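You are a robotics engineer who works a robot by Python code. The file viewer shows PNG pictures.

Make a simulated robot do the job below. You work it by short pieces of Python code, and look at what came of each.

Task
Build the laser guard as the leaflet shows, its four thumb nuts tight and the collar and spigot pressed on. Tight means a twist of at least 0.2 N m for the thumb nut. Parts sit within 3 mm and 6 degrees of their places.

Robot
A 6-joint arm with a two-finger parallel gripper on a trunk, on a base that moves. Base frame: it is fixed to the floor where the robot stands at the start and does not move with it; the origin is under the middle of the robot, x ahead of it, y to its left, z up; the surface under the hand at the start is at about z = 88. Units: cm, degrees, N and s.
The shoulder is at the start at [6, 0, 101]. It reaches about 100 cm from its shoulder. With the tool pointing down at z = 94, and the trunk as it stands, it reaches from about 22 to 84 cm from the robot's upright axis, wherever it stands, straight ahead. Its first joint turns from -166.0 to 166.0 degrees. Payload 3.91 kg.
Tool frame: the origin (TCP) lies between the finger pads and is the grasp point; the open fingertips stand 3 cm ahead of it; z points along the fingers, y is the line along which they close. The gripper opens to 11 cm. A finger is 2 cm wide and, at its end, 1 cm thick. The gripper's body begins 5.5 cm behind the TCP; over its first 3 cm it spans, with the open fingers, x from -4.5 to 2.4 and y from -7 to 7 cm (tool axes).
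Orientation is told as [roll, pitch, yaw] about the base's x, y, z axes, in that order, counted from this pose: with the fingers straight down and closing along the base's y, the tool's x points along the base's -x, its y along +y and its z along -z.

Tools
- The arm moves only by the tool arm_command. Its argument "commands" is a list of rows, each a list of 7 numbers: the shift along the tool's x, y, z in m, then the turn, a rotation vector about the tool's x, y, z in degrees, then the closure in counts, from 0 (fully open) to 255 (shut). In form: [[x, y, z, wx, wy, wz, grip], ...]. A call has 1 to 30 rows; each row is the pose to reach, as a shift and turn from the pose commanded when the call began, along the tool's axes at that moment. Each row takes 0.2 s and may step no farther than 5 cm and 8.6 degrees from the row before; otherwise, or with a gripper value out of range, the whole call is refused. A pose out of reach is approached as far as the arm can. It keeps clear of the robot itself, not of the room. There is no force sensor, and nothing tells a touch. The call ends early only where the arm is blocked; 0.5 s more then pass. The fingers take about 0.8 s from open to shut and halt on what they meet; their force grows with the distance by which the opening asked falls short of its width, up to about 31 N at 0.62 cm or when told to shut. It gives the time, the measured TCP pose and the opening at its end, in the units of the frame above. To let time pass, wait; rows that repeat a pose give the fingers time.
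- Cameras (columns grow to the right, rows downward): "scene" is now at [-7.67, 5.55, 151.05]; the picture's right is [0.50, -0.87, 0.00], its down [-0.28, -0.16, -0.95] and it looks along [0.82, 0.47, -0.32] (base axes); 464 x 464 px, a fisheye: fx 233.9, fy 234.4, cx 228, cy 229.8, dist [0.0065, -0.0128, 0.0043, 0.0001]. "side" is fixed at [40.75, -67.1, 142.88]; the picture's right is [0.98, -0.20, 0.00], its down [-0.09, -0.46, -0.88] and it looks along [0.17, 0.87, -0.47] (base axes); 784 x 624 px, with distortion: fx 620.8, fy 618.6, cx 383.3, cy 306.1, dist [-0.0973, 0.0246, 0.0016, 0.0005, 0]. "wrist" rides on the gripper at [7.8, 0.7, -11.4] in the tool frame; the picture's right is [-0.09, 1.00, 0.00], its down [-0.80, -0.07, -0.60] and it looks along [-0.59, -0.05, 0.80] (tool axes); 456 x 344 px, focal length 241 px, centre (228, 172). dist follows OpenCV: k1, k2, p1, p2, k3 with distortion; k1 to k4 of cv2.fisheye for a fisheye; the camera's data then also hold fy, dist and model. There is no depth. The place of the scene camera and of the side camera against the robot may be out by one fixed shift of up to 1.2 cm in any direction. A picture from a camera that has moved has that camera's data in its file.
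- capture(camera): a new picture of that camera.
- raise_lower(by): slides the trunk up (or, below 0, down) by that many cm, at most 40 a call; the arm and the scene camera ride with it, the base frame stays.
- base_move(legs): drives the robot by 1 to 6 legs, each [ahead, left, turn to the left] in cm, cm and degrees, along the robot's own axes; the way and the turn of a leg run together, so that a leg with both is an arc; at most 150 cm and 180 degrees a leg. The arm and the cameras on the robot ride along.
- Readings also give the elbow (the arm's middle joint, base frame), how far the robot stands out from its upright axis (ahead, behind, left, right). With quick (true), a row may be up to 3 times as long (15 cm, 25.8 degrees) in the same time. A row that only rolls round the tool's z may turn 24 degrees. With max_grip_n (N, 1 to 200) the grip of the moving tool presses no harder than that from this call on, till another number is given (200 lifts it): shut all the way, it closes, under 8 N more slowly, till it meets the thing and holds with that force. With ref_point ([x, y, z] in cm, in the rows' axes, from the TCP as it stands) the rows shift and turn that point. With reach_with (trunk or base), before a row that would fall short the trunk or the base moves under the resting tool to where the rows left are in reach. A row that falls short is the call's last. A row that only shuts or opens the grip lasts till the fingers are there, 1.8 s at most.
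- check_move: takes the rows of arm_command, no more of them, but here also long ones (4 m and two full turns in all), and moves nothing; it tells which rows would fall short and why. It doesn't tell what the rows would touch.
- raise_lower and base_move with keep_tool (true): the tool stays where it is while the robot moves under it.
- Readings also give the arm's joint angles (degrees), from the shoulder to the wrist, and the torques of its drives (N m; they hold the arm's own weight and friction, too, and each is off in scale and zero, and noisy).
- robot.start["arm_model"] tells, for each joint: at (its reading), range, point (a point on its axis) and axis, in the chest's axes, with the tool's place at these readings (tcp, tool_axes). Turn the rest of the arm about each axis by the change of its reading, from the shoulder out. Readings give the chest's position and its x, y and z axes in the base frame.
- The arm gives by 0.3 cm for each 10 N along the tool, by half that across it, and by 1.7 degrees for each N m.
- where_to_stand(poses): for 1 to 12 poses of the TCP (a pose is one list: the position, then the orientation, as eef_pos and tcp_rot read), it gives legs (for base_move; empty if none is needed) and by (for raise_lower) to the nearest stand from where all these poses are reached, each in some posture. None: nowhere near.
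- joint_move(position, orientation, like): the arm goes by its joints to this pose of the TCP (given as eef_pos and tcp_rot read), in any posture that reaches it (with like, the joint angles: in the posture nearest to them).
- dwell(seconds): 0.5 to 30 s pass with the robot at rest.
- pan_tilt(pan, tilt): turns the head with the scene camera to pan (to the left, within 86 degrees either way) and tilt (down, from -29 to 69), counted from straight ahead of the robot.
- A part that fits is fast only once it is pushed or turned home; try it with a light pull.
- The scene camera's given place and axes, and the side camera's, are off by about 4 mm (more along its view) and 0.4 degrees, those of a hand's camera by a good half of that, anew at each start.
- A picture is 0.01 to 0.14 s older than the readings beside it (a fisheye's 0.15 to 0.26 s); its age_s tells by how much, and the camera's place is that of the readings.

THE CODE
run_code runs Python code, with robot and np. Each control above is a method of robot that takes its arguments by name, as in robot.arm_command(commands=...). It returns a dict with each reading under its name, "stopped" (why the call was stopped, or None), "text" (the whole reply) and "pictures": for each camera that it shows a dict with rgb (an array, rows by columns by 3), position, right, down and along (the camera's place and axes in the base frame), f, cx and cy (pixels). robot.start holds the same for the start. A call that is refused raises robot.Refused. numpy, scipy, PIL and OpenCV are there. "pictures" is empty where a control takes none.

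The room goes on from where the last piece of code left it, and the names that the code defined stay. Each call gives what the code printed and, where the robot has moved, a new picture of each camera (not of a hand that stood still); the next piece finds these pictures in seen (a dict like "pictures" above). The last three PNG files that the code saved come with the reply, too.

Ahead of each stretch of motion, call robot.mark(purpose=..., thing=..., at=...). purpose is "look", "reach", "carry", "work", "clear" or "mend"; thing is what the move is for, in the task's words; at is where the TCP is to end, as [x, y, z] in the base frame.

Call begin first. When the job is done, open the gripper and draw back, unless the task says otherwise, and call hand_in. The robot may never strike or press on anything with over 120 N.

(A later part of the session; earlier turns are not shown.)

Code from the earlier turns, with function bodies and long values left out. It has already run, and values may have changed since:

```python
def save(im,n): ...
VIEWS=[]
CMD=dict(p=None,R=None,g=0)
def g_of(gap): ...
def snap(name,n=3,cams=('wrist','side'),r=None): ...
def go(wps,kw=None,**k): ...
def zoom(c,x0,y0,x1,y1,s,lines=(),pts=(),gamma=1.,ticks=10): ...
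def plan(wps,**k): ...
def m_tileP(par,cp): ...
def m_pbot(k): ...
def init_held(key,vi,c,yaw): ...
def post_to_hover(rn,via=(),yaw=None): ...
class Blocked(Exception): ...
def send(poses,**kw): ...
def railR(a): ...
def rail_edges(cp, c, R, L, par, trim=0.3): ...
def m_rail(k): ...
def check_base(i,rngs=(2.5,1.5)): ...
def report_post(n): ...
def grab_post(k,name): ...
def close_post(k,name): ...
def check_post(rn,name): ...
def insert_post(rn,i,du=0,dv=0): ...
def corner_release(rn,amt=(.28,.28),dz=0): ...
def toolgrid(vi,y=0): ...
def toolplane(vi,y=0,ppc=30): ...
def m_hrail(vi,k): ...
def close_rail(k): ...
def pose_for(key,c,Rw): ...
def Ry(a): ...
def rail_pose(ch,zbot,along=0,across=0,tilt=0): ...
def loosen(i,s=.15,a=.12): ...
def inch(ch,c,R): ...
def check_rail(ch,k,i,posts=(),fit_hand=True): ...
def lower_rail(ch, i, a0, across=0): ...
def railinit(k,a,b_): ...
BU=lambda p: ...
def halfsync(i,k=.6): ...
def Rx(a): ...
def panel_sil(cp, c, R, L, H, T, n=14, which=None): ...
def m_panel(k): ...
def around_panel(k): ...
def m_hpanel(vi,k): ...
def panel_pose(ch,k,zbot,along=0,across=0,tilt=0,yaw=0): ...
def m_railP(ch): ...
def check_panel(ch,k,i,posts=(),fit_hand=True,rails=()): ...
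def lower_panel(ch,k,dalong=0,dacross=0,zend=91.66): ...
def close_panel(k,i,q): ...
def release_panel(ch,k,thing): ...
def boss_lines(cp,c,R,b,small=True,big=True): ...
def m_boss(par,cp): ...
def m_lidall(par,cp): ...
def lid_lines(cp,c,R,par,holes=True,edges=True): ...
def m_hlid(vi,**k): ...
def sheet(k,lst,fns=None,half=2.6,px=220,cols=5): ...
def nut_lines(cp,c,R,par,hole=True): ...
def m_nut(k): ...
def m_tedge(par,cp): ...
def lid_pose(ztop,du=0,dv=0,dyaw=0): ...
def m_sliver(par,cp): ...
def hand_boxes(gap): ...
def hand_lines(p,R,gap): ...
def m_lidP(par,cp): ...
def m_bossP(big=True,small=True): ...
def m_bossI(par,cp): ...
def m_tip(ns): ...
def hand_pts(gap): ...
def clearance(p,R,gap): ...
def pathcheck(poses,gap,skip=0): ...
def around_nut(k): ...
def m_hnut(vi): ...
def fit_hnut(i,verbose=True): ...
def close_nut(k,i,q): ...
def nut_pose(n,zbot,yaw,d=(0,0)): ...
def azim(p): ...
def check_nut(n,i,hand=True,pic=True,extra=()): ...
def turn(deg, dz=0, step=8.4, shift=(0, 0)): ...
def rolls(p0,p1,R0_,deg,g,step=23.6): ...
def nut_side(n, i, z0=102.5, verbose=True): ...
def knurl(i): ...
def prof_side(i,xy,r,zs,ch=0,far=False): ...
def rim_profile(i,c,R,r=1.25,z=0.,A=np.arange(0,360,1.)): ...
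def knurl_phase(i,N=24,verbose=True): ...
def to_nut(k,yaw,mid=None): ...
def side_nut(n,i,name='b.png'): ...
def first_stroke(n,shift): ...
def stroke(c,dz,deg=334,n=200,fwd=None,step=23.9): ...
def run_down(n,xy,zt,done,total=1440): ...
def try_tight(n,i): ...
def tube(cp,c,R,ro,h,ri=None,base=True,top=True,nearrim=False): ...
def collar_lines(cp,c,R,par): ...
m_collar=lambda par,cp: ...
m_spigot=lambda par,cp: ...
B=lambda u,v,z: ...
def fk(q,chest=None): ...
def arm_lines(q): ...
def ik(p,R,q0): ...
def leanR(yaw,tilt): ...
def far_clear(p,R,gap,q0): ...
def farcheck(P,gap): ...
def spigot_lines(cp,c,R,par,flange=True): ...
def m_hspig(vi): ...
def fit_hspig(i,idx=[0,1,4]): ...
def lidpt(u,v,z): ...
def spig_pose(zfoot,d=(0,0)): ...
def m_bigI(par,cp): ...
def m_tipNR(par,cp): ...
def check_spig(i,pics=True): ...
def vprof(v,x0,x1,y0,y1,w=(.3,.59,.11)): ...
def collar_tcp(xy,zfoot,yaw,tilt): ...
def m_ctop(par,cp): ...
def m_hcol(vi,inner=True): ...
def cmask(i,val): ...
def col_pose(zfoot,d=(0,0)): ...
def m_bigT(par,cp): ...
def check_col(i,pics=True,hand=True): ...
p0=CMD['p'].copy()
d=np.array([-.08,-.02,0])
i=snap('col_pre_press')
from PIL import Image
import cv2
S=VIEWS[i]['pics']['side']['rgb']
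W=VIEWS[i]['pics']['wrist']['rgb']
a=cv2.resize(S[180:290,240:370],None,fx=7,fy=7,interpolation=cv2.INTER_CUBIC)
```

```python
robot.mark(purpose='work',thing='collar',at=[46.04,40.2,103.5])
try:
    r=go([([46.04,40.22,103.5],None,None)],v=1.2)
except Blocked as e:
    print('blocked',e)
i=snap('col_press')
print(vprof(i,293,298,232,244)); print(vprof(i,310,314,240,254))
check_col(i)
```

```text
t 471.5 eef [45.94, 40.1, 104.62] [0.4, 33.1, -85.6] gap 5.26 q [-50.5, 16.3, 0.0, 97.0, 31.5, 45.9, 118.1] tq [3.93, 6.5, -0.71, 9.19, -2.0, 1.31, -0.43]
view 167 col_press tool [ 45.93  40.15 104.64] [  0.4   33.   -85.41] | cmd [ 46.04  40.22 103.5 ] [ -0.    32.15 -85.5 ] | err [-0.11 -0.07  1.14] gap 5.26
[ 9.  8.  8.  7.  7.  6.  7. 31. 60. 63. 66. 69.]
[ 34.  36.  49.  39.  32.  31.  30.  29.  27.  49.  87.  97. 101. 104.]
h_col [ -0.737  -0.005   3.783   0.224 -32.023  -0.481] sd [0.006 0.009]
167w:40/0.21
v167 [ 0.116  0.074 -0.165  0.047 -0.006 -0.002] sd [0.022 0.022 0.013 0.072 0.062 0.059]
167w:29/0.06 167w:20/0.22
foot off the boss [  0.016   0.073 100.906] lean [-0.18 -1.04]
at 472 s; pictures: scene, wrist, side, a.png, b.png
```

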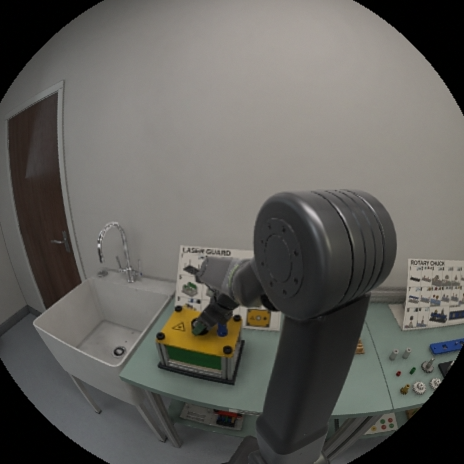

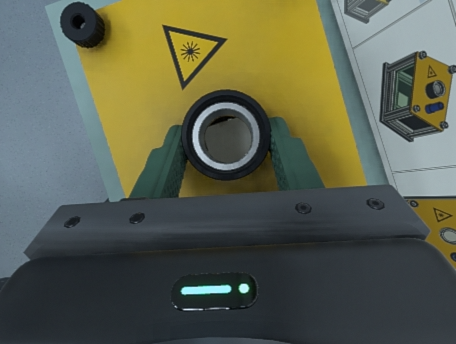

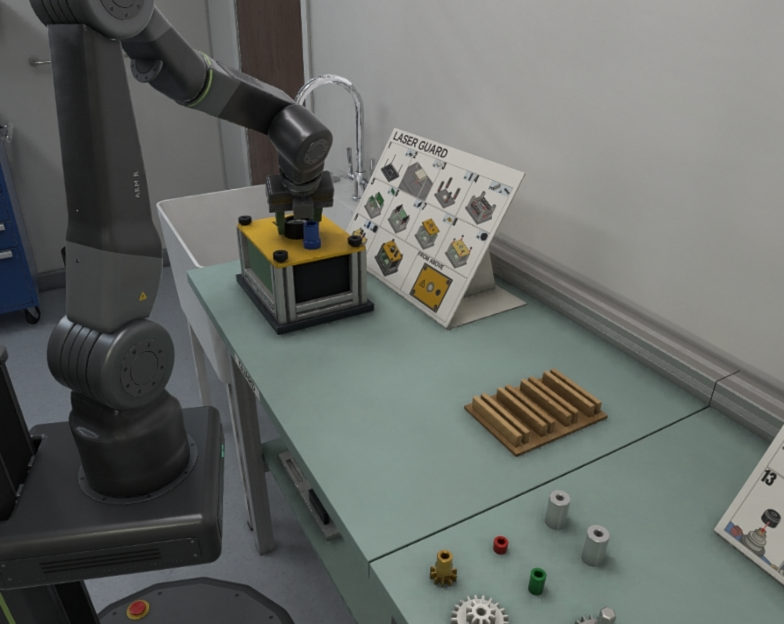

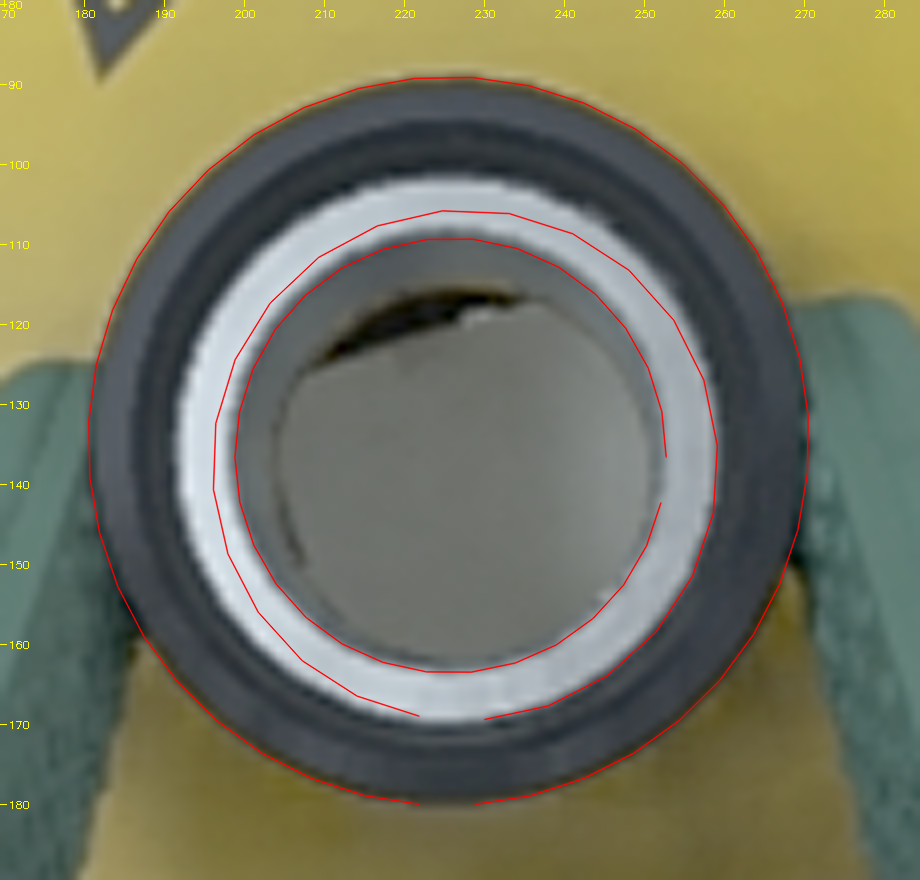

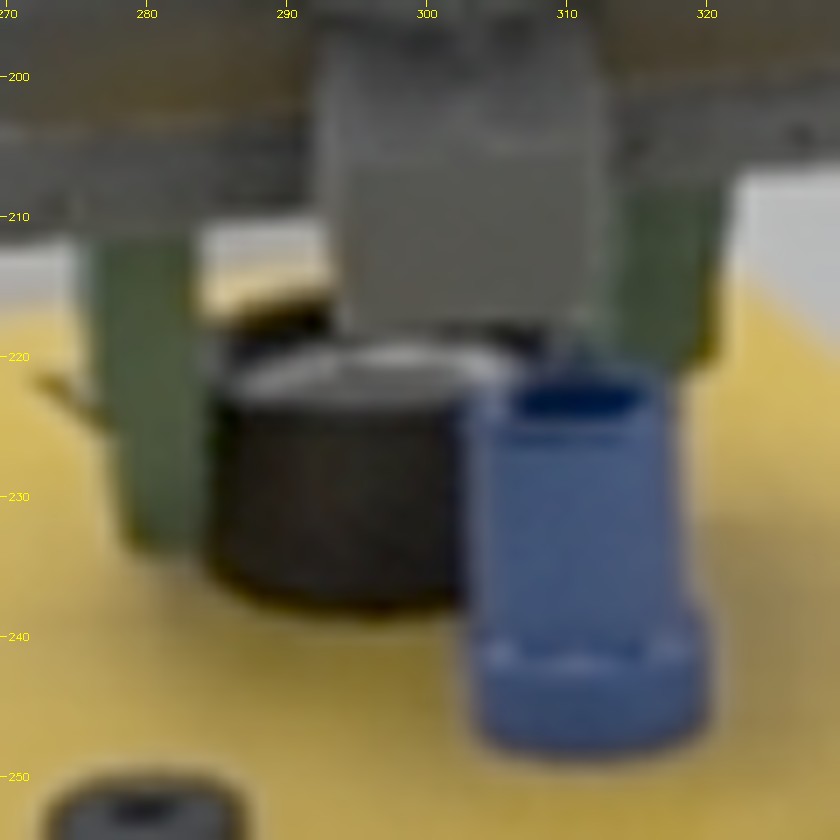

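```python
robot.mark(purpose='work',thing='collar',at=[46.02,40.14,104.8])
try:
    r=go([([46.03,40.25,103.2],None,None)],v=1.2)
    print(r['joint torques'])
except Blocked as e:
    print('blocked',e)
i=snap('col_press2')
print(vprof(i,293,298,232,244))
check_col(i,pics=False)
r=go([([46.05,40.08,104.85],None,None)],v=1.5)
i=snap('col_relaxed')
print(vprof(i,293,298,232,244))
check_col(i,pics=False)
```

```text
t 472.1 eef [45.99, 40.19, 104.42] [0.3, 33.6, -85.6] gap 5.29 q [-50.2, 16.4, 0.0, 97.2, 32.4, 45.5, 117.2] tq [4.44, 8.26, -0.82, 10.38, -2.35, 1.47, -0.53]
[4.44, 8.26, -0.82, 10.38, -2.35, 1.47, -0.53]
view 168 col_press2 tool [ 46.08  40.14 104.52] [  0.33  33.65 -85.63] | cmd [ 46.03  40.25 103.2 ] [ -0.    32.15 -85.5 ] | err [ 0.05 -0.11  1.32] gap 5.29
[ 9.  8.  8.  8.  7.  6.  7. 30. 59. 61. 64. 68.]
h_col [ -0.705  -0.02    3.783   0.224 -32.023  -0.481] sd [0.008 0.01 ]
168w:40/0.40
v168 [-0.035  0.079 -0.174  0.016 -0.018  0.03 ] sd [0.022 0.022 0.014 0.07  0.061 0.059]
168w:28/0.09 168w:18/0.15
foot off the boss [  0.001   0.12  100.808] lean [-0.09 -1.65]
t 473.5 eef [45.95, 40.22, 104.45] [0.2, 32.7, -85.7] gap 5.26 q [-50.6, 16.0, 0.0, 97.3, 31.1, 45.9, 118.6] tq [3.82, -9.78, -0.93, -6.53, -1.52, 0.33, -0.31]
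view 169 col_relaxed tool [ 46.06  40.12 104.42] [  0.2   32.75 -85.68] | cmd [ 46.05  40.08 104.85] [ -0.    32.15 -85.5 ] | err [ 0.01  0.04 -0.43] gap 5.26
[ 8.  8.  7.  7.  7.  5.  8. 34. 59. 62. 64. 68.]
h_col [ -0.702   0.002   3.783   0.224 -32.023  -0.481] sd [0.007 0.01 ]
169w:40/0.45
v169 [-0.05   0.128 -0.051  0.04  -0.015  0.02 ] sd [0.022 0.022 0.013 0.071 0.061 0.059]
169w:28/0.09 169w:19/0.16
foot off the boss [ -0.017   0.106 100.804] lean [-0.04 -0.77]
at 474 s; pictures: scene, wrist, side
```

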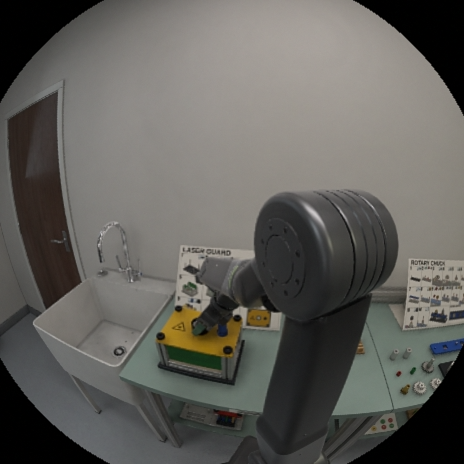

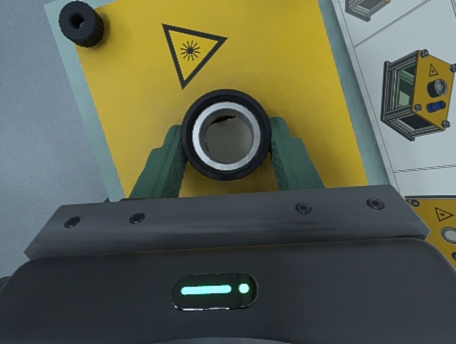

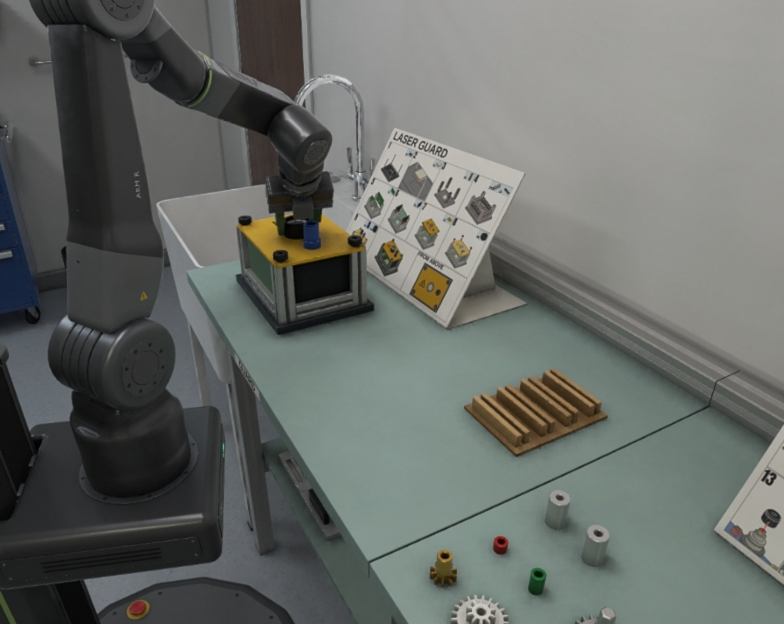

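```python
robot.mark(purpose='work',thing='collar',at=[46.05,40.08,105.1])
r=go([([46.05,40.06,105.1],None,None)],v=.35)
i=snap('col_pull1')
print(vprof(i,293,298,232,244))
check_col(i,pics=False)
```

```text
t 474.2 eef [45.95, 40.23, 104.46] [0.3, 32.5, -85.7] gap 5.26 q [-50.8, 16.1, 0.0, 97.2, 30.6, 46.0, 119.1] tq [2.57, -12.12, -0.59, -10.41, -0.7, 0.04, -0.36]
view 170 col_pull1 tool [ 45.99  40.15 104.5 ] [  0.16  32.36 -85.74] | cmd [ 46.05  40.06 105.1 ] [ -0.    32.15 -85.5 ] | err [-0.06  0.09 -0.6 ] gap 5.26
[ 8.  8.  7.  7.  7.  5.  8. 32. 57. 60. 63. 67.]
h_col [ -0.706   0.001   3.783   0.224 -32.023  -0.481] sd [0.007 0.01 ]
170w:39/0.46
v170 [ 0.017  0.109 -0.113  0.041 -0.026  0.037] sd [0.022 0.022 0.013 0.071 0.061 0.059]
170w:28/0.09 170w:19/0.15
foot off the boss [ -0.018   0.088 100.814] lean [-0.05 -0.38]
at 474 s; pictures: scene, wrist, side
```

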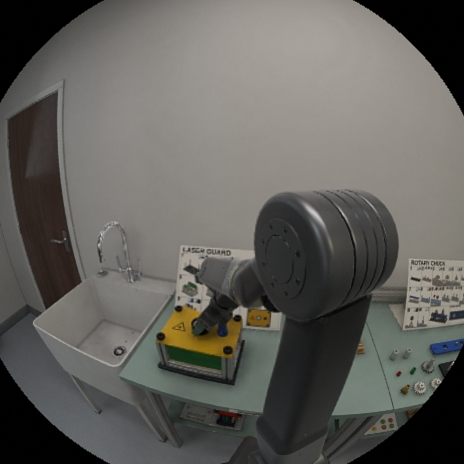

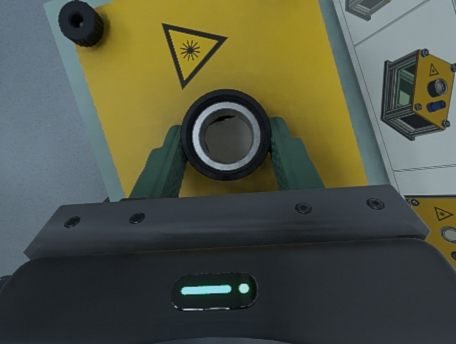

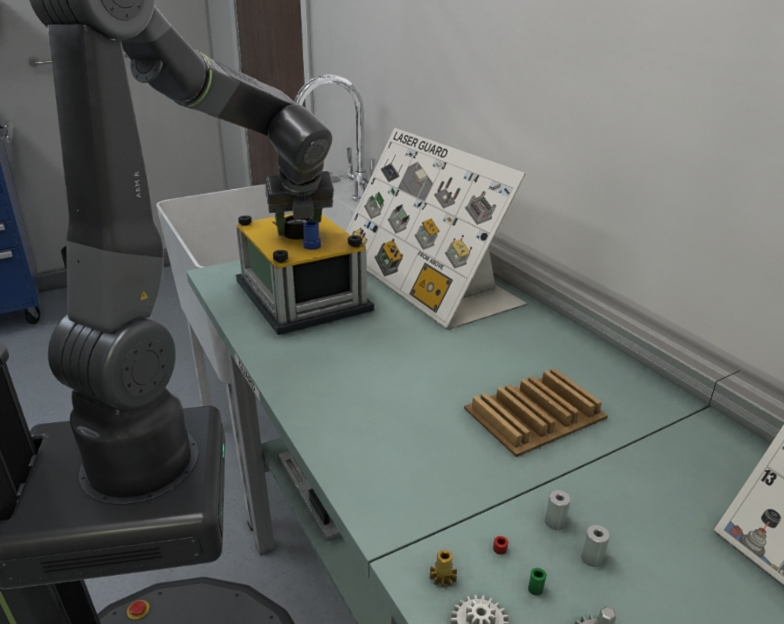

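```python
robot.mark(purpose='work',thing='collar',at=[46.05,40.06,105.25])
r=go([([46.05,40.06,105.25],None,None)],v=.35)
i=snap('col_pull2')
print(vprof(i,293,298,232,244))
check_col(i,pics=True)
```

```text
t 474.8 eef [46.02, 40.27, 104.84] [0.1, 31.9, -85.5] gap 5.26 q [-51.0, 15.9, 0.0, 96.7, 29.7, 46.9, 120.1] tq [1.8, -9.09, -0.9, -7.6, -0.65, 0.27, -0.25]
view 171 col_pull2 tool [ 46.01  40.23 104.97] [  0.21  31.93 -85.53] | cmd [ 46.05  40.06 105.25] [ -0.    32.15 -85.5 ] | err [-0.04  0.17 -0.28] gap 5.26
[ 8.  8.  7.  7.  7. 20. 39. 51. 55. 59. 63. 68.]
h_col [ -0.702  -0.022   3.783   0.224 -32.023  -0.481] sd [0.007 0.01 ]
171w:40/0.42
v171 [ 0.043  0.03  -0.209  0.024 -0.024 -0.006] sd [0.023 0.023 0.014 0.071 0.061 0.057]
171w:28/0.05 171w:22/0.32
foot off the boss [  0.005   0.065 101.181] lean [-0.13  0.06]
at 475 s; pictures: scene, wrist, side, a.png, b.png
```

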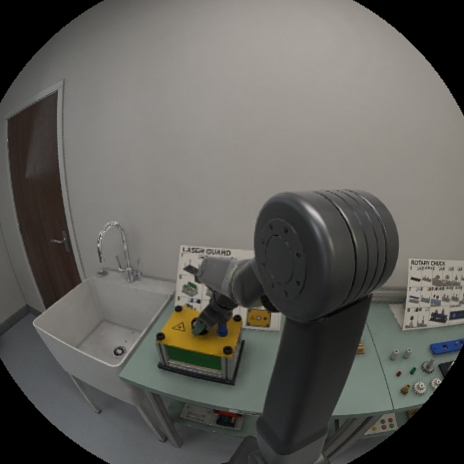

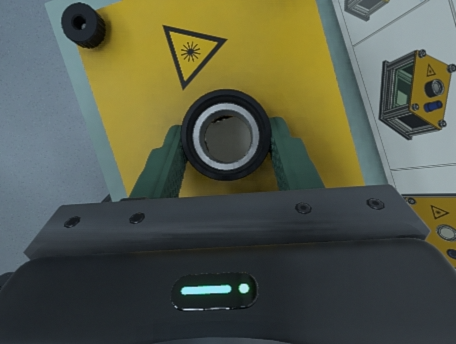

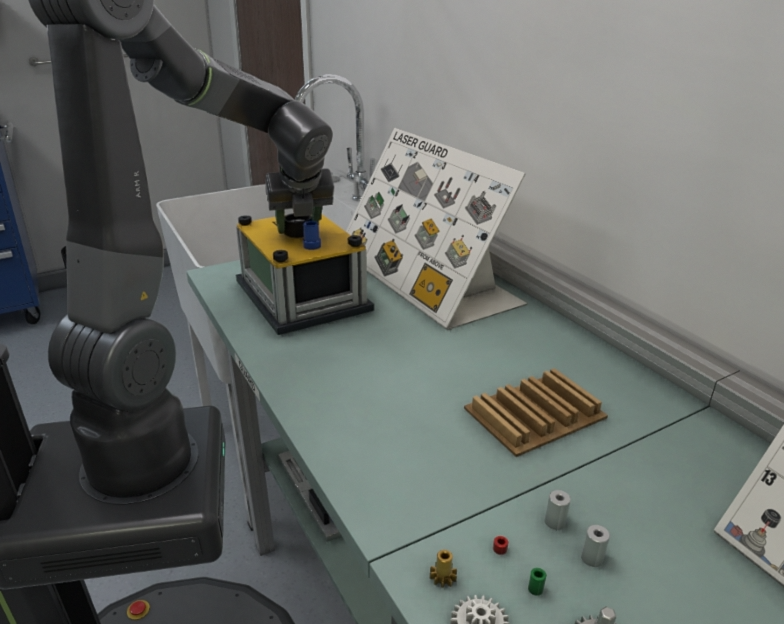

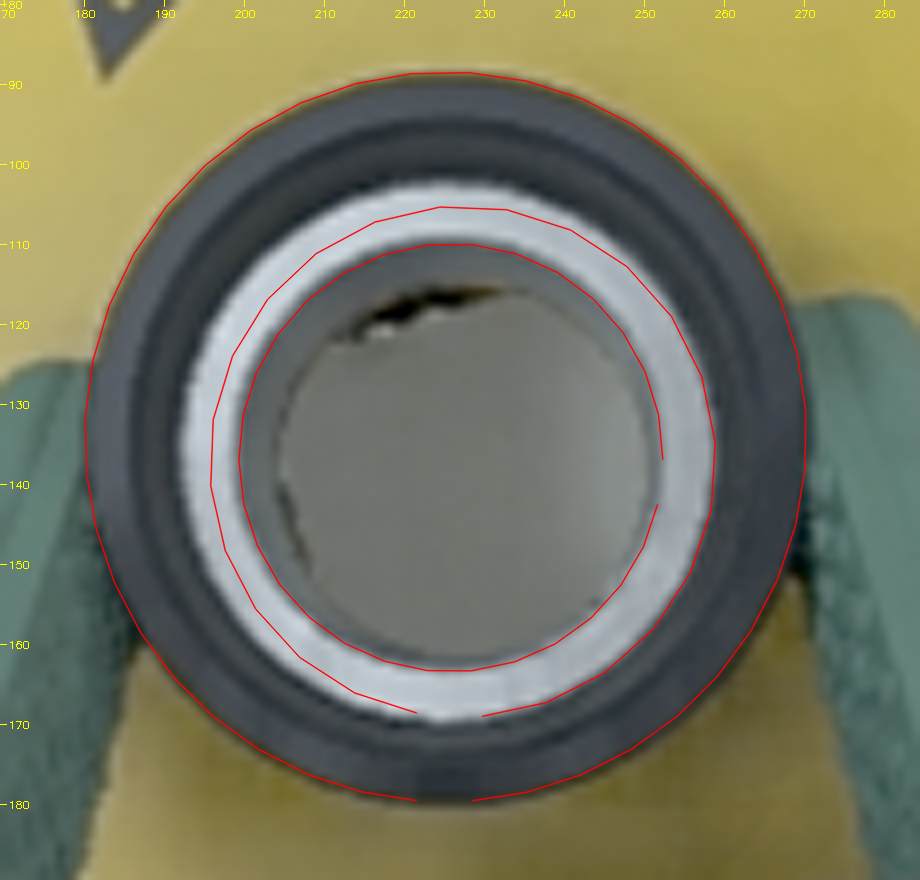

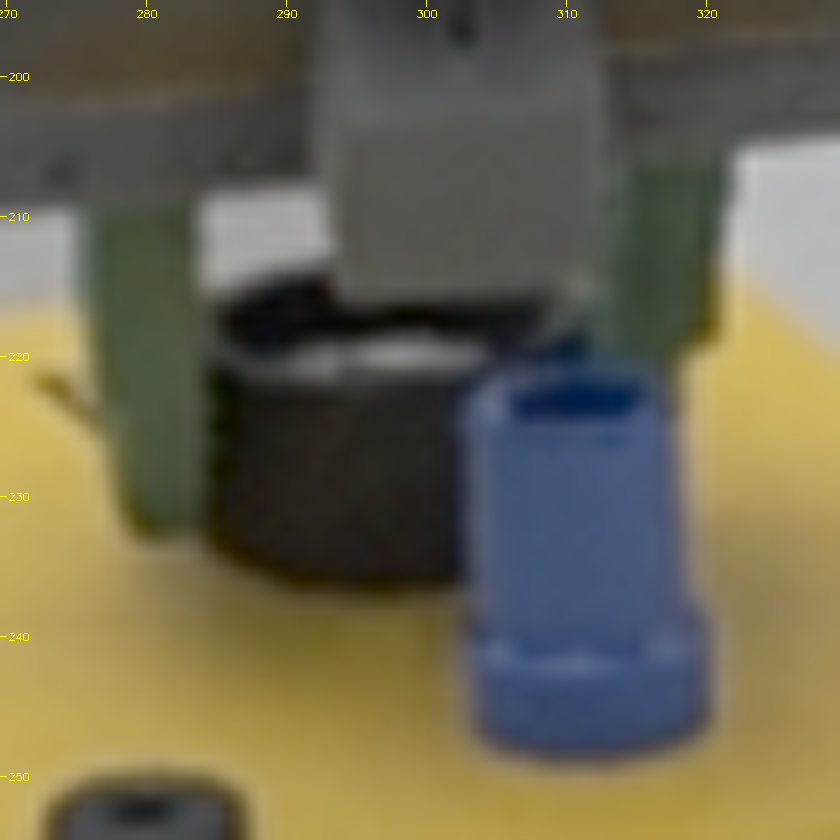

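```python
robot.mark(purpose='mend',thing='collar',at=[46.03,40.22,103.2])
try:
    r=go([([46.03,40.22,103.2],None,None)],v=1.3)
except Blocked as e:
    print('blocked',e)
i=snap('col_press3')
print(vprof(i,293,298,232,244))
check_col(i,pics=False)
```

```text
t 476.8 eef [46.1, 40.27, 104.42] [0.3, 33.2, -85.5] gap 5.29 q [-50.4, 16.6, 0.0, 97.0, 31.8, 45.8, 117.6] tq [4.61, 7.77, -0.73, 8.86, -2.19, 1.0, -0.41]
view 172 col_press3 tool [ 46.    40.24 104.37] [  0.44  33.11 -85.35] | cmd [ 46.03  40.22 103.2 ] [ -0.    32.15 -85.5 ] | err [-0.03  0.02  1.17] gap 5.29
[ 9.  8.  8.  8.  7.  6.  8. 32. 58. 61. 63. 67.]
h_col [ -0.695  -0.021   3.783   0.224 -32.023  -0.481] sd [0.008 0.01 ]
172w:41/0.46
v172 [ 0.059  0.015 -0.068  0.043  0.03   0.007] sd [0.022 0.022 0.013 0.071 0.061 0.058]
172w:29/0.07 172w:19/0.20
foot off the boss [  0.004   0.141 100.757] lean [-0.17 -1.15]
at 477 s; pictures: scene, wrist, side
```

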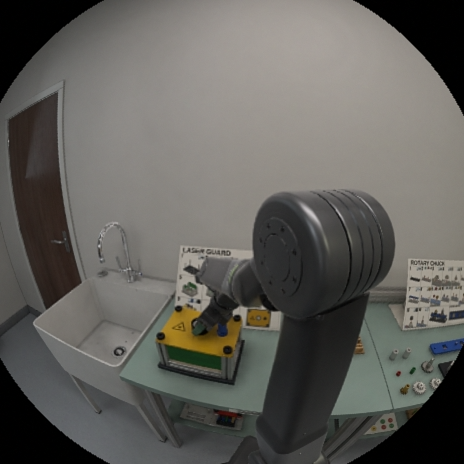

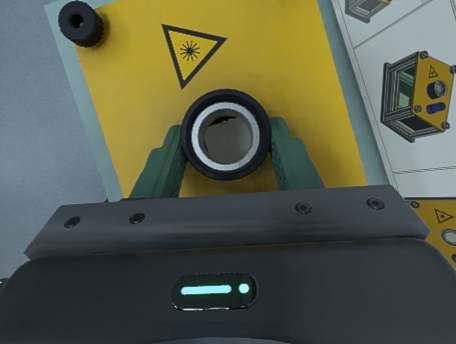

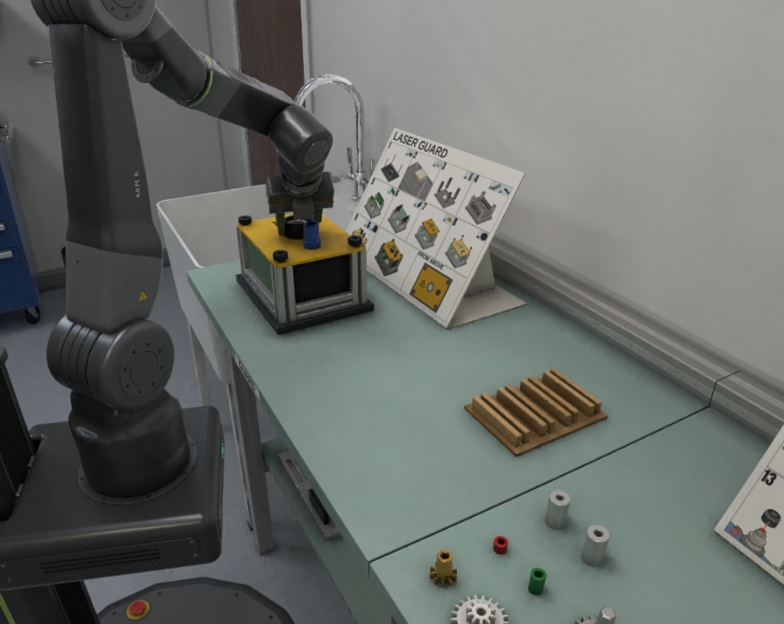

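```python
robot.mark(purpose='work',thing='collar',at=[46.05,40.08,105.03])
r=go([([46.05,40.08,104.75],None,None,1.5),([46.05,40.07,105.03],None,None,.35)],v=1.5,blend=0)
i=snap('col_pull3')
print(vprof(i,293,298,232,244))
check_col(i,pics=False)
```

```text
t 478.9 eef [46.06, 40.33, 104.54] [0.2, 31.9, -85.6] gap 5.26 q [-51.0, 16.1, 0.0, 96.9, 29.9, 46.5, 119.8] tq [2.31, -10.13, -0.48, -7.14, -0.6, 0.3, -0.32]
view 173 col_pull3 tool [ 46.04  40.18 104.62] [  0.09  31.87 -85.72] | cmd [ 46.05  40.07 105.03] [ -0.    32.15 -85.5 ] | err [-0.01  0.11 -0.41] gap 5.26
[ 8.  8.  8.  7.  6.  7. 25. 48. 53. 57. 61. 68.]
h_col [ -0.693  -0.025   3.783   0.224 -32.023  -0.481] sd [0.008 0.01 ]
173w:41/0.48
v173 [ 0.007  0.091 -0.136  0.035 -0.024  0.068] sd [0.023 0.022 0.014 0.072 0.062 0.06 ]
173w:28/0.14 173w:19/0.25
foot off the boss [ -0.002   0.078 100.909] lean [-0.03  0.12]
at 479 s; pictures: scene, wrist, side
```

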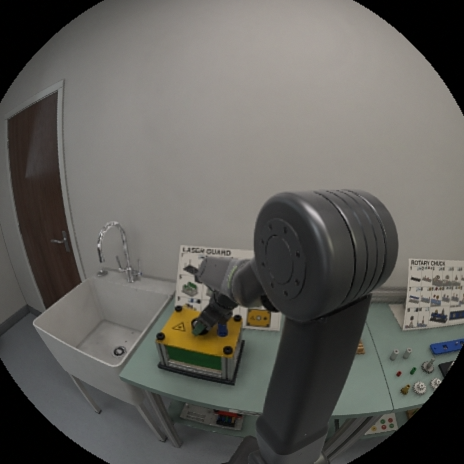

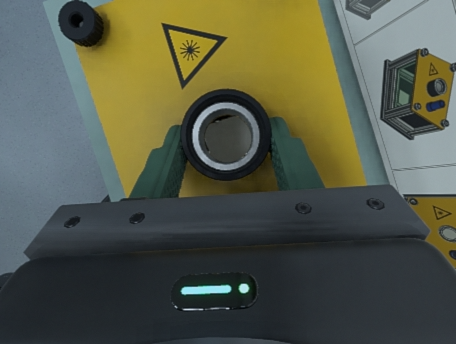

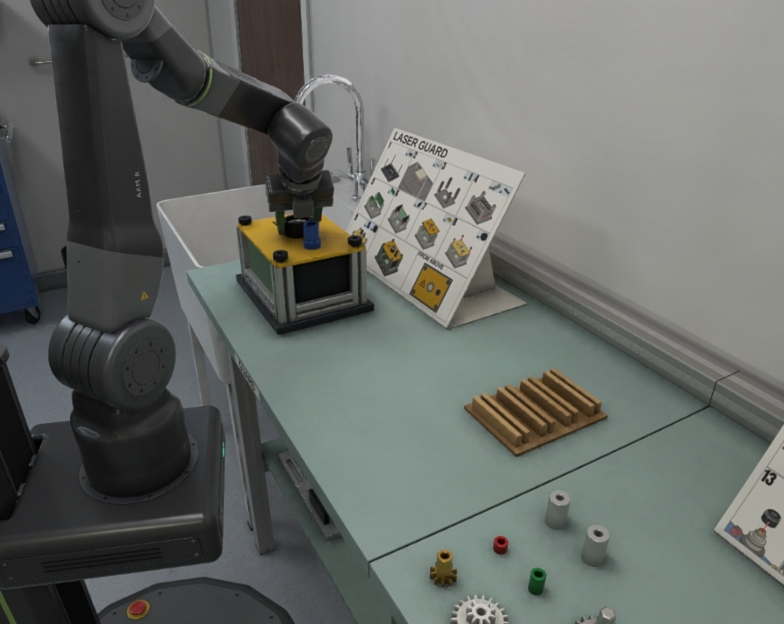

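```python
robot.mark(purpose='mend',thing='collar',at=[46.03,40.22,103.0])
try:
    r=go([([46.02,40.10,106.45],None,None,4.),([46.02,40.12,104.8],None,None,3.),([46.03,40.2,103.5],None,None,1.8),([46.03,40.24,103.0],None,None,.6)],v=4.,blend=0)
except Blocked as e:
    print('blocked',e)
i=snap('col_press4')
print(vprof(i,293,298,232,244))
check_col(i,pics=True)
```

```text
t 481.7 eef [45.93, 40.07, 104.51] [0.6, 33.4, -85.4] gap 5.27 q [-50.5, 16.5, 0.0, 97.3, 32.0, 45.3, 117.6] tq [2.86, 7.54, -0.82, 10.09, -1.78, 1.42, -0.41]
view 174 col_press4 tool [ 45.91  40.31 104.45] [  0.36  33.37 -85.5 ] | cmd [ 46.03  40.24 103.  ] [ -0.    32.15 -85.5 ] | err [-0.12  0.07  1.45] gap 5.27
[ 9.  8.  7.  8.  8.  6.  8. 32. 55. 59. 61. 66.]
h_col [ -0.681   0.024   3.783   0.224 -32.023  -0.481] sd [0.007 0.009]
174w:39/0.28
v174 [ 0.087 -0.066 -0.176  0.009 -0.038  0.003] sd [0.022 0.022 0.013 0.07  0.06  0.058]
174w:28/0.12 174w:18/0.14
foot off the boss [  0.003   0.152 100.741] lean [-0.16 -1.37]
at 482 s; pictures: scene, wrist, side, a.png, b.png
```

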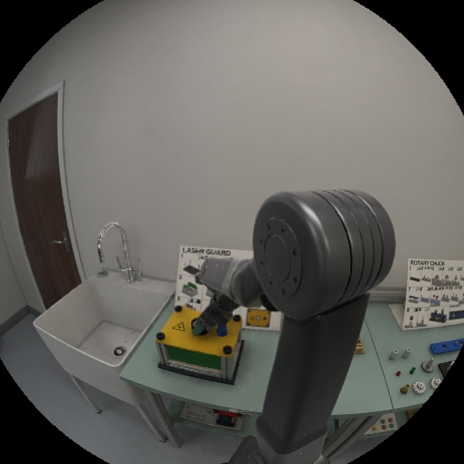

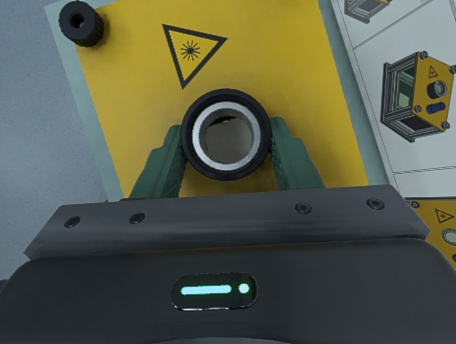

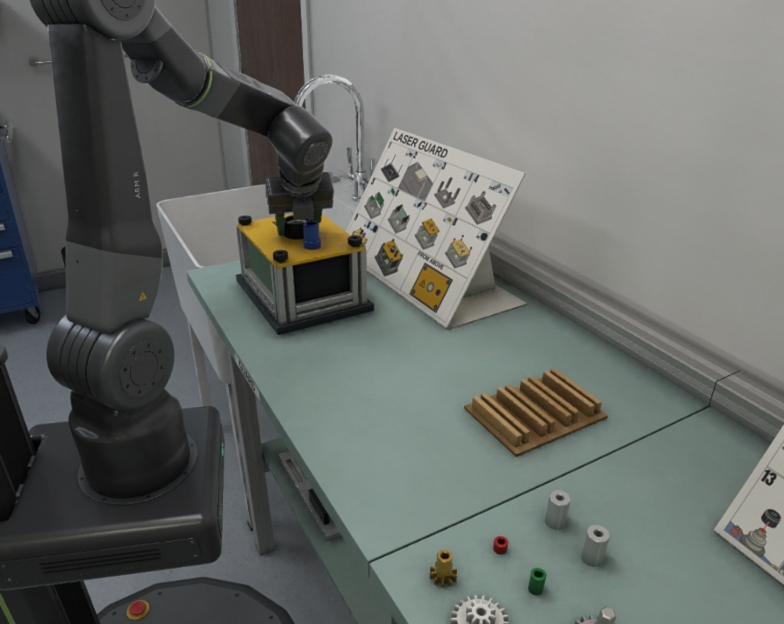

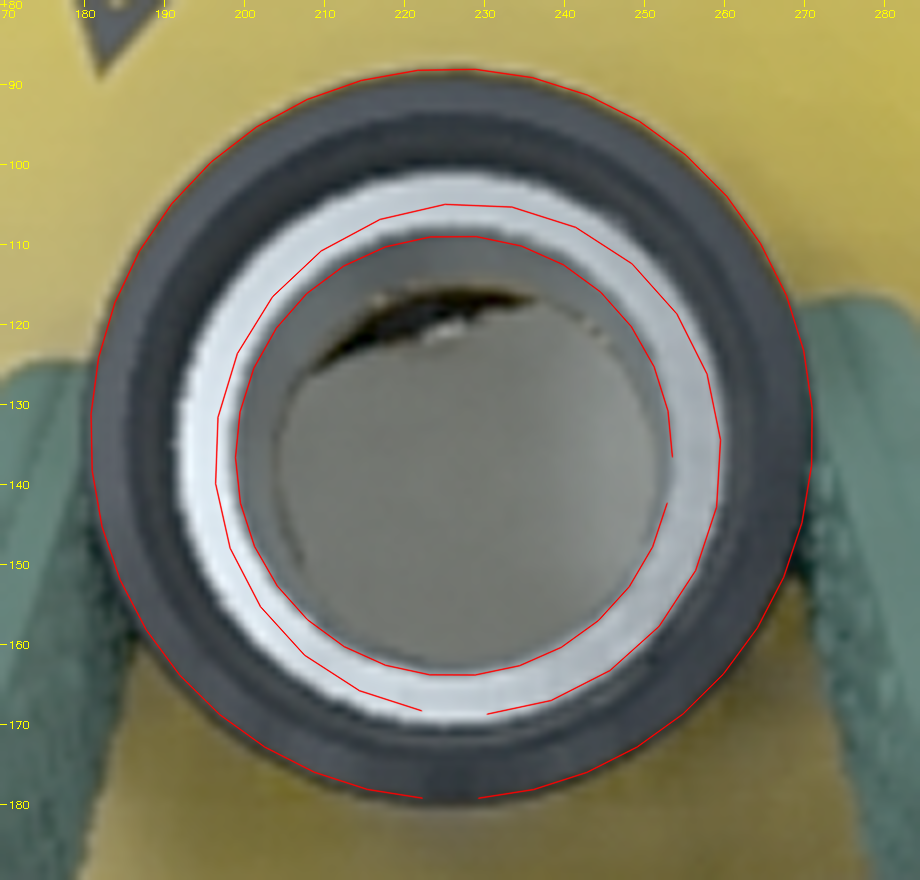

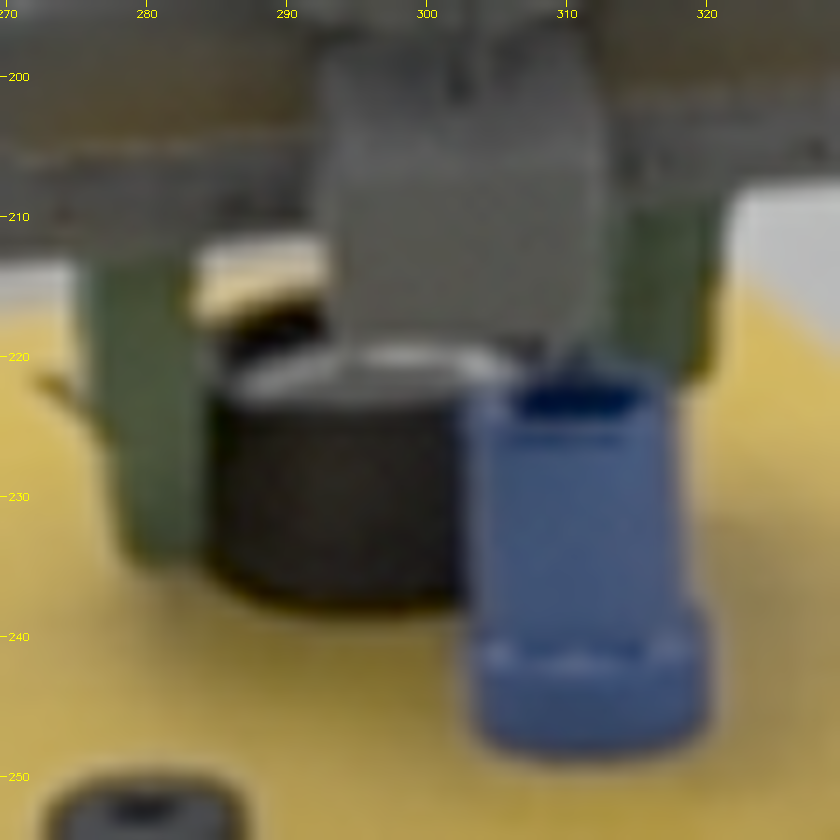

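```python
def shift_y(a,b,roi):
    x0,y0,x1,y1=roi
    A=cv2.GaussianBlur(VIEWS[a]['pics']['side']['rgb'].astype(np.float32).mean(2),(0,0),.7)
    B=cv2.GaussianBlur(VIEWS[b]['pics']['side']['rgb'].astype(np.float32).mean(2),(0,0),.7)
    from scipy.optimize import least_squares
    from scipy.ndimage import map_coordinates
    Y,X=np.mgrid[y0:y1,x0:x1]
    f=lambda q:(map_coordinates(B,[Y+q[1],X+q[0]],order=3)*q[2]+q[3]-A[y0:y1,x0:x1]).ravel()
    return least_squares(f,[0,0,1,0],loss='soft_l1',f_scale=4).x[:2].round(2)
def state(v): 
    return shift_y(172,v,(268,203,291,215)),shift_y(172,v,(314,200,336,212)),shift_y(172,v,(288,232,301,242))
for v in range(166,175): print(v,VIEWS[v]['name'],*state(v))
robot.mark(purpose='work',thing='collar',at=[46.05,40.08,104.7])
r=go([([46.05,40.12,104.3],None,None,1.3),([46.05,40.09,104.7],None,None,.5)],v=1.3,blend=0)
i=snap('col_relaxed2')
print(vprof(i,293,298,232,244)); print(*state(i))
```

```text
166 col_pre_press [-0.11 -1.66] [-0.11 -1.26] [0.   0.05]
167 col_press [-0.08 -0.68] [-0.1  -0.88] [0.01 0.03]
168 col_press2 [-0.09  0.08] [-0.06  0.04] [0. 0.]
169 col_relaxed [-0.41 -0.3 ] [-0.42 -0.21] [ 0.02 -0.06]
170 col_pull1 [-0.4  -0.61] [-0.39 -0.45] [ 0. -0.]
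171 col_pull2 [-0.3  -3.14] [-0.17 -2.89] [-0.12 -1.28]
172 col_press3 [0. 0.] [0. 0.] [0. 0.]
173 col_pull3 [-0.04 -1.68] [-0.1  -1.49] [ 0.02 -0.82]
174 col_press4 [-0.22  0.26] [-0.24  0.28] [-0.01 -0.01]
t 483.8 eef [45.93, 40.1, 104.52] [0.3, 32.6, -85.6] gap 5.24 q [-50.9, 16.1, 0.0, 97.3, 30.8, 45.7, 118.9] tq [1.11, -10.11, -0.88, -8.72, -0.34, 0.22, -0.39]
view 175 col_relaxed2 tool [ 46.    40.17 104.38] [  0.33  32.58 -85.74] | cmd [ 46.05  40.09 104.7 ] [ -0.    32.15 -85.5 ] | err [-0.05  0.08 -0.32] gap 5.24
[ 8.  8.  7.  7.  7.  5.  8. 32. 55. 59. 61. 66.]
[-0.28  0.  ] [-0.48  0.08] [ 0.02 -0.04]
at 484 s; pictures: scene, wrist, side
```

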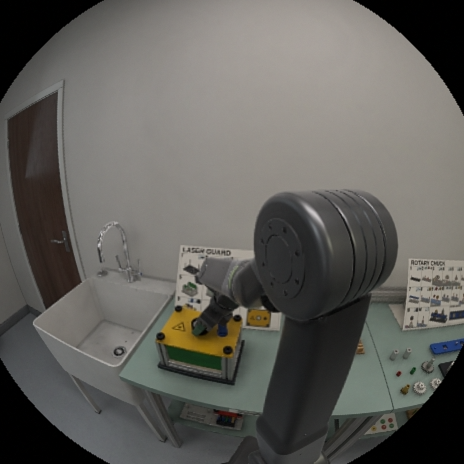

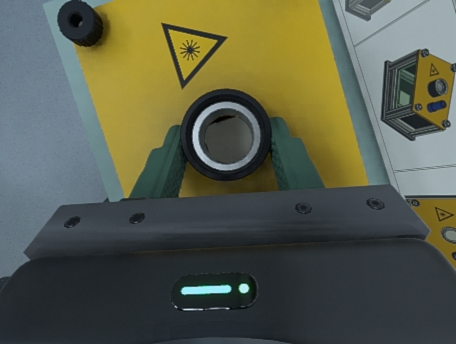

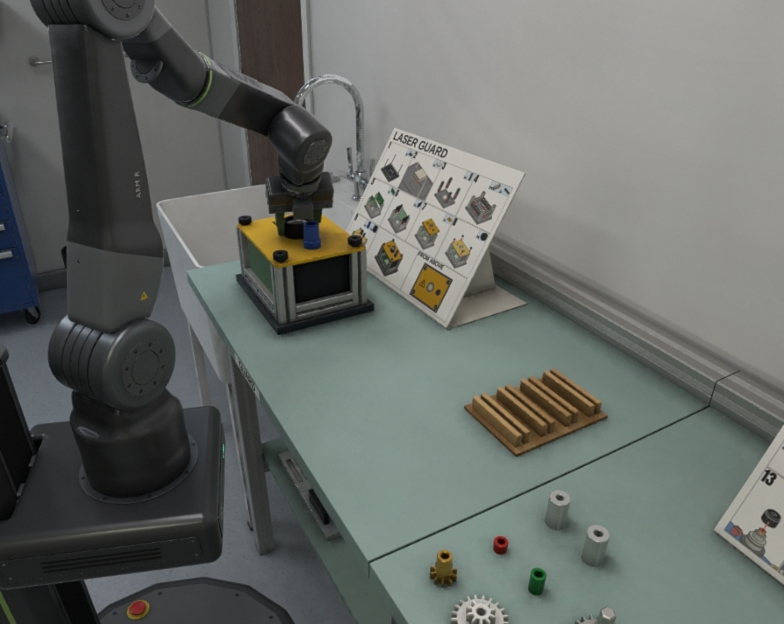

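```python
robot.mark(purpose='work',thing='collar',at=[46.05,40.08,104.92])
r=go([([46.05,40.09,104.92],None,None,.35)],v=.35,blend=0)
i=snap('col_pull4')
print(vprof(i,293,298,232,244)); print(*state(i))
```

```text
t 484.5 eef [45.93, 40.11, 104.53] [0.4, 32.3, -85.6] gap 5.24 q [-50.9, 16.1, 0.0, 97.3, 30.5, 45.9, 119.2] tq [2.18, -11.15, -0.56, -10.52, -0.73, -0.02, -0.27]
view 176 col_pull4 tool [ 45.95  40.2  104.46] [  0.25  32.36 -85.64] | cmd [ 46.05  40.09 104.92] [ -0.    32.15 -85.5 ] | err [-0.1   0.11 -0.46] gap 5.24
[ 8.  8.  7.  7.  7.  5.  8. 32. 56. 60. 62. 67.]
[-0.34 -0.17] [-0.21 -0.18] [ 0.04 -0.02]
at 485 s; pictures: scene, wrist, side
```

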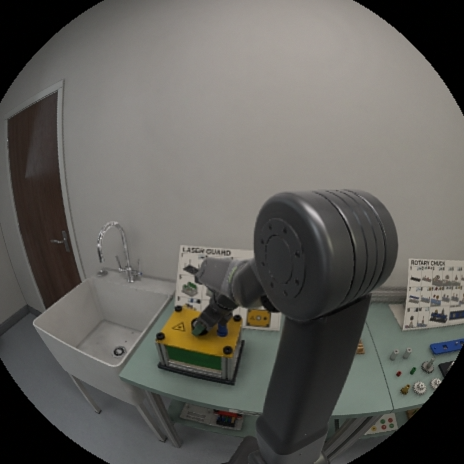

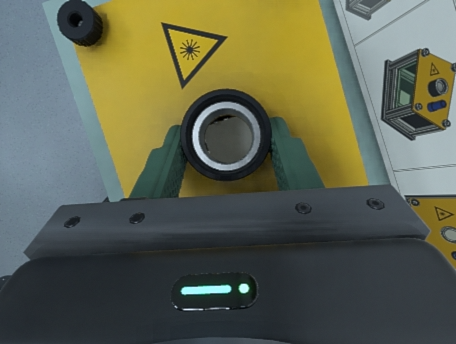

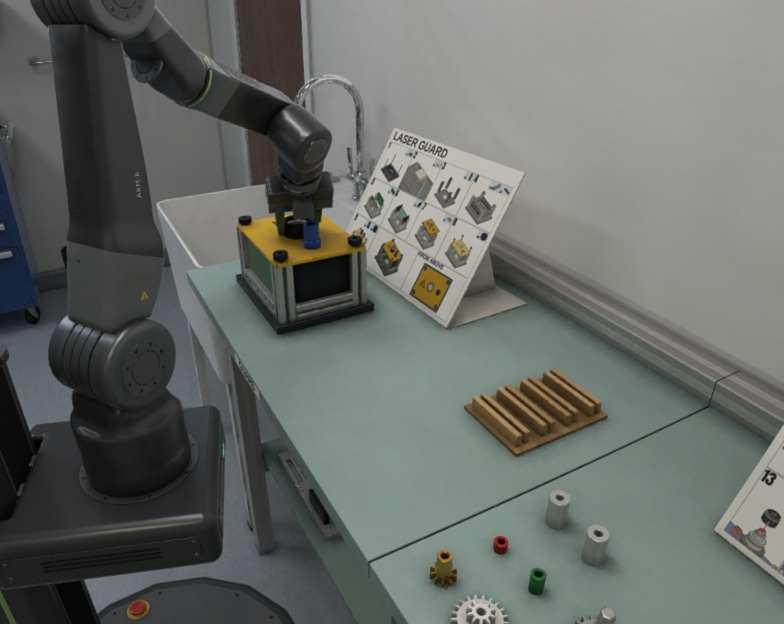

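```python
robot.mark(purpose='clear',thing='collar',at=[46.05,40.1,104.72])
r=send([(np.array([46.04,40.11,104.72]),CMD['R'],g_of(6.6))]*1+[(np.array([46.04,40.11,104.72]),CMD['R'],g_of(6.6))]*2)
i=snap('col_released')
print(vprof(i,293,298,232,244)); print(*state(i))
P=plan([([46.04,40.11,109.5],None,None,10.),([42.,34.,123.],None,0)],v=22.,blend=3.)
for p,R,g in P: print(p.round(1),round(g))
```

```text
t 485.2 eef [45.94, 40.26, 104.44] [0.4, 32.3, -85.6] gap 6.58 q [-51.0, 16.3, 0.0, 97.2, 30.4, 45.8, 119.3] tq [1.84, -9.75, -0.71, -7.19, -0.51, 0.43, -0.25]
view 177 col_released tool [ 46.11  40.24 104.31] [  0.3   32.19 -85.61] | cmd [ 46.04  40.11 104.72] [ -0.    32.15 -85.5 ] | err [ 0.07  0.13 -0.41] gap 6.58
[ 9.  8.  7.  7.  7.  6.  8. 32. 56. 61. 63. 68.]
[-0.26 -0.27] [ 0.04 -0.42] [ 0.01 -0.01]
[ 46.   40.1 105.6] 102
[ 46.   40.1 107.4] 102
[ 45.8  39.7 109.8] 102
[ 45.   38.5 113.1] 0
[ 43.9  36.9 116.5] 0
[ 43.1  35.7 119.3] 0
[ 42.5  34.8 121.3] 0
[ 42.1  34.2 122.5] 0
[ 42.  34. 123.] 0
at 485 s; pictures: scene, wrist, side
```

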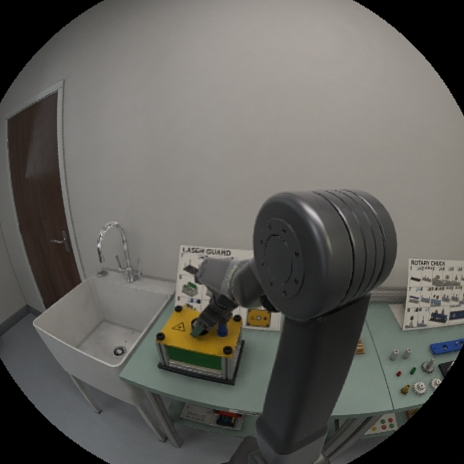

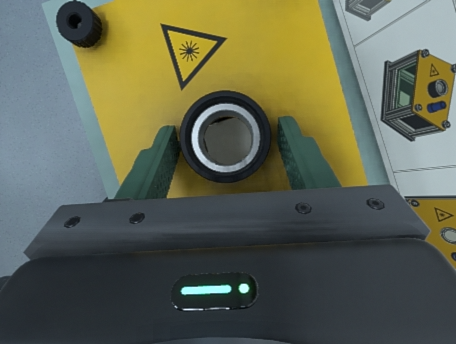

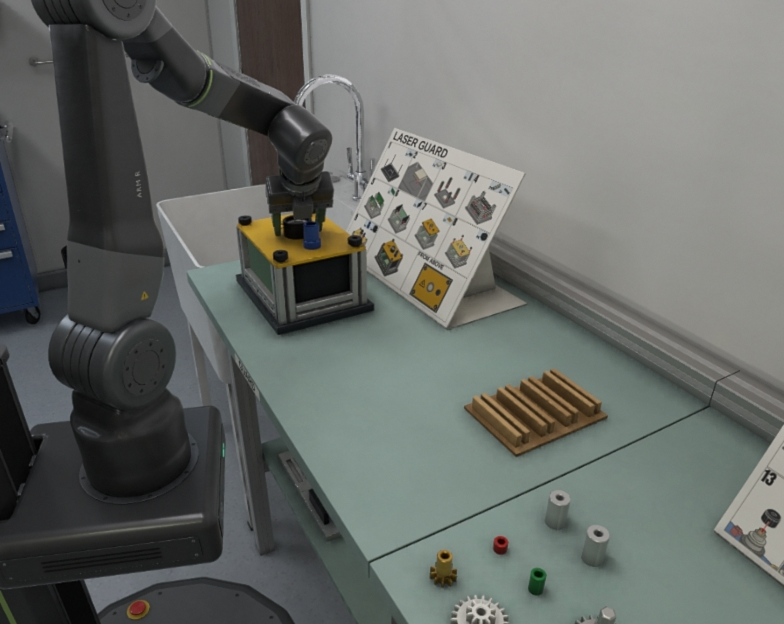

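```python
robot.mark(purpose='clear',thing='laser guard',at=[42.,33.,124.])
P=plan([([46.04,40.11,109.5],None,None,10.),([42.,33.,124.],None,0)],v=22.,blend=3.)
r=send(P)
i=snap('final',n=5,cams=('wrist','side','scene'))
print(vprof(i,293,298,232,244)); print(vprof(i,310,314,240,254))
S=VIEWS[i]['pics']
save(zoom(S['side'],222,195,392,345,6,gamma=.7,ticks=0),'a.png')
save(zoom(S['wrist'],0,0,456,344,2.5,gamma=.8,ticks=0),'b.png')
save(zoom(S['scene'],140,235,300,400,6,gamma=.7,ticks=0),'c.png')
```

```text
t 488.1 eef [41.94, 33.17, 123.73] [0.2, 32.1, -85.7] gap 10.94 q [-49.2, -3.3, 0.0, 85.5, 22.9, 75.1, 133.4] tq [1.49, -2.4, -0.52, -8.66, -0.63, 0.21, -0.25]
view 178 final tool [ 41.89  33.11 123.74] [  0.11  32.14 -85.49] | cmd [ 42.  33. 124.] [ -0.    32.15 -85.5 ] | err [-0.11  0.11 -0.26] gap 10.94
[ 14.  12.  12.  11.  11.   8.  17.  59.  98. 103. 103. 107.]
[ 39.  43.  59.  45.  35.  35.  33.  32.  31.  58. 104. 115. 118. 119.]
at 488 s; pictures: scene, wrist, side, a.png, b.png, c.png
```

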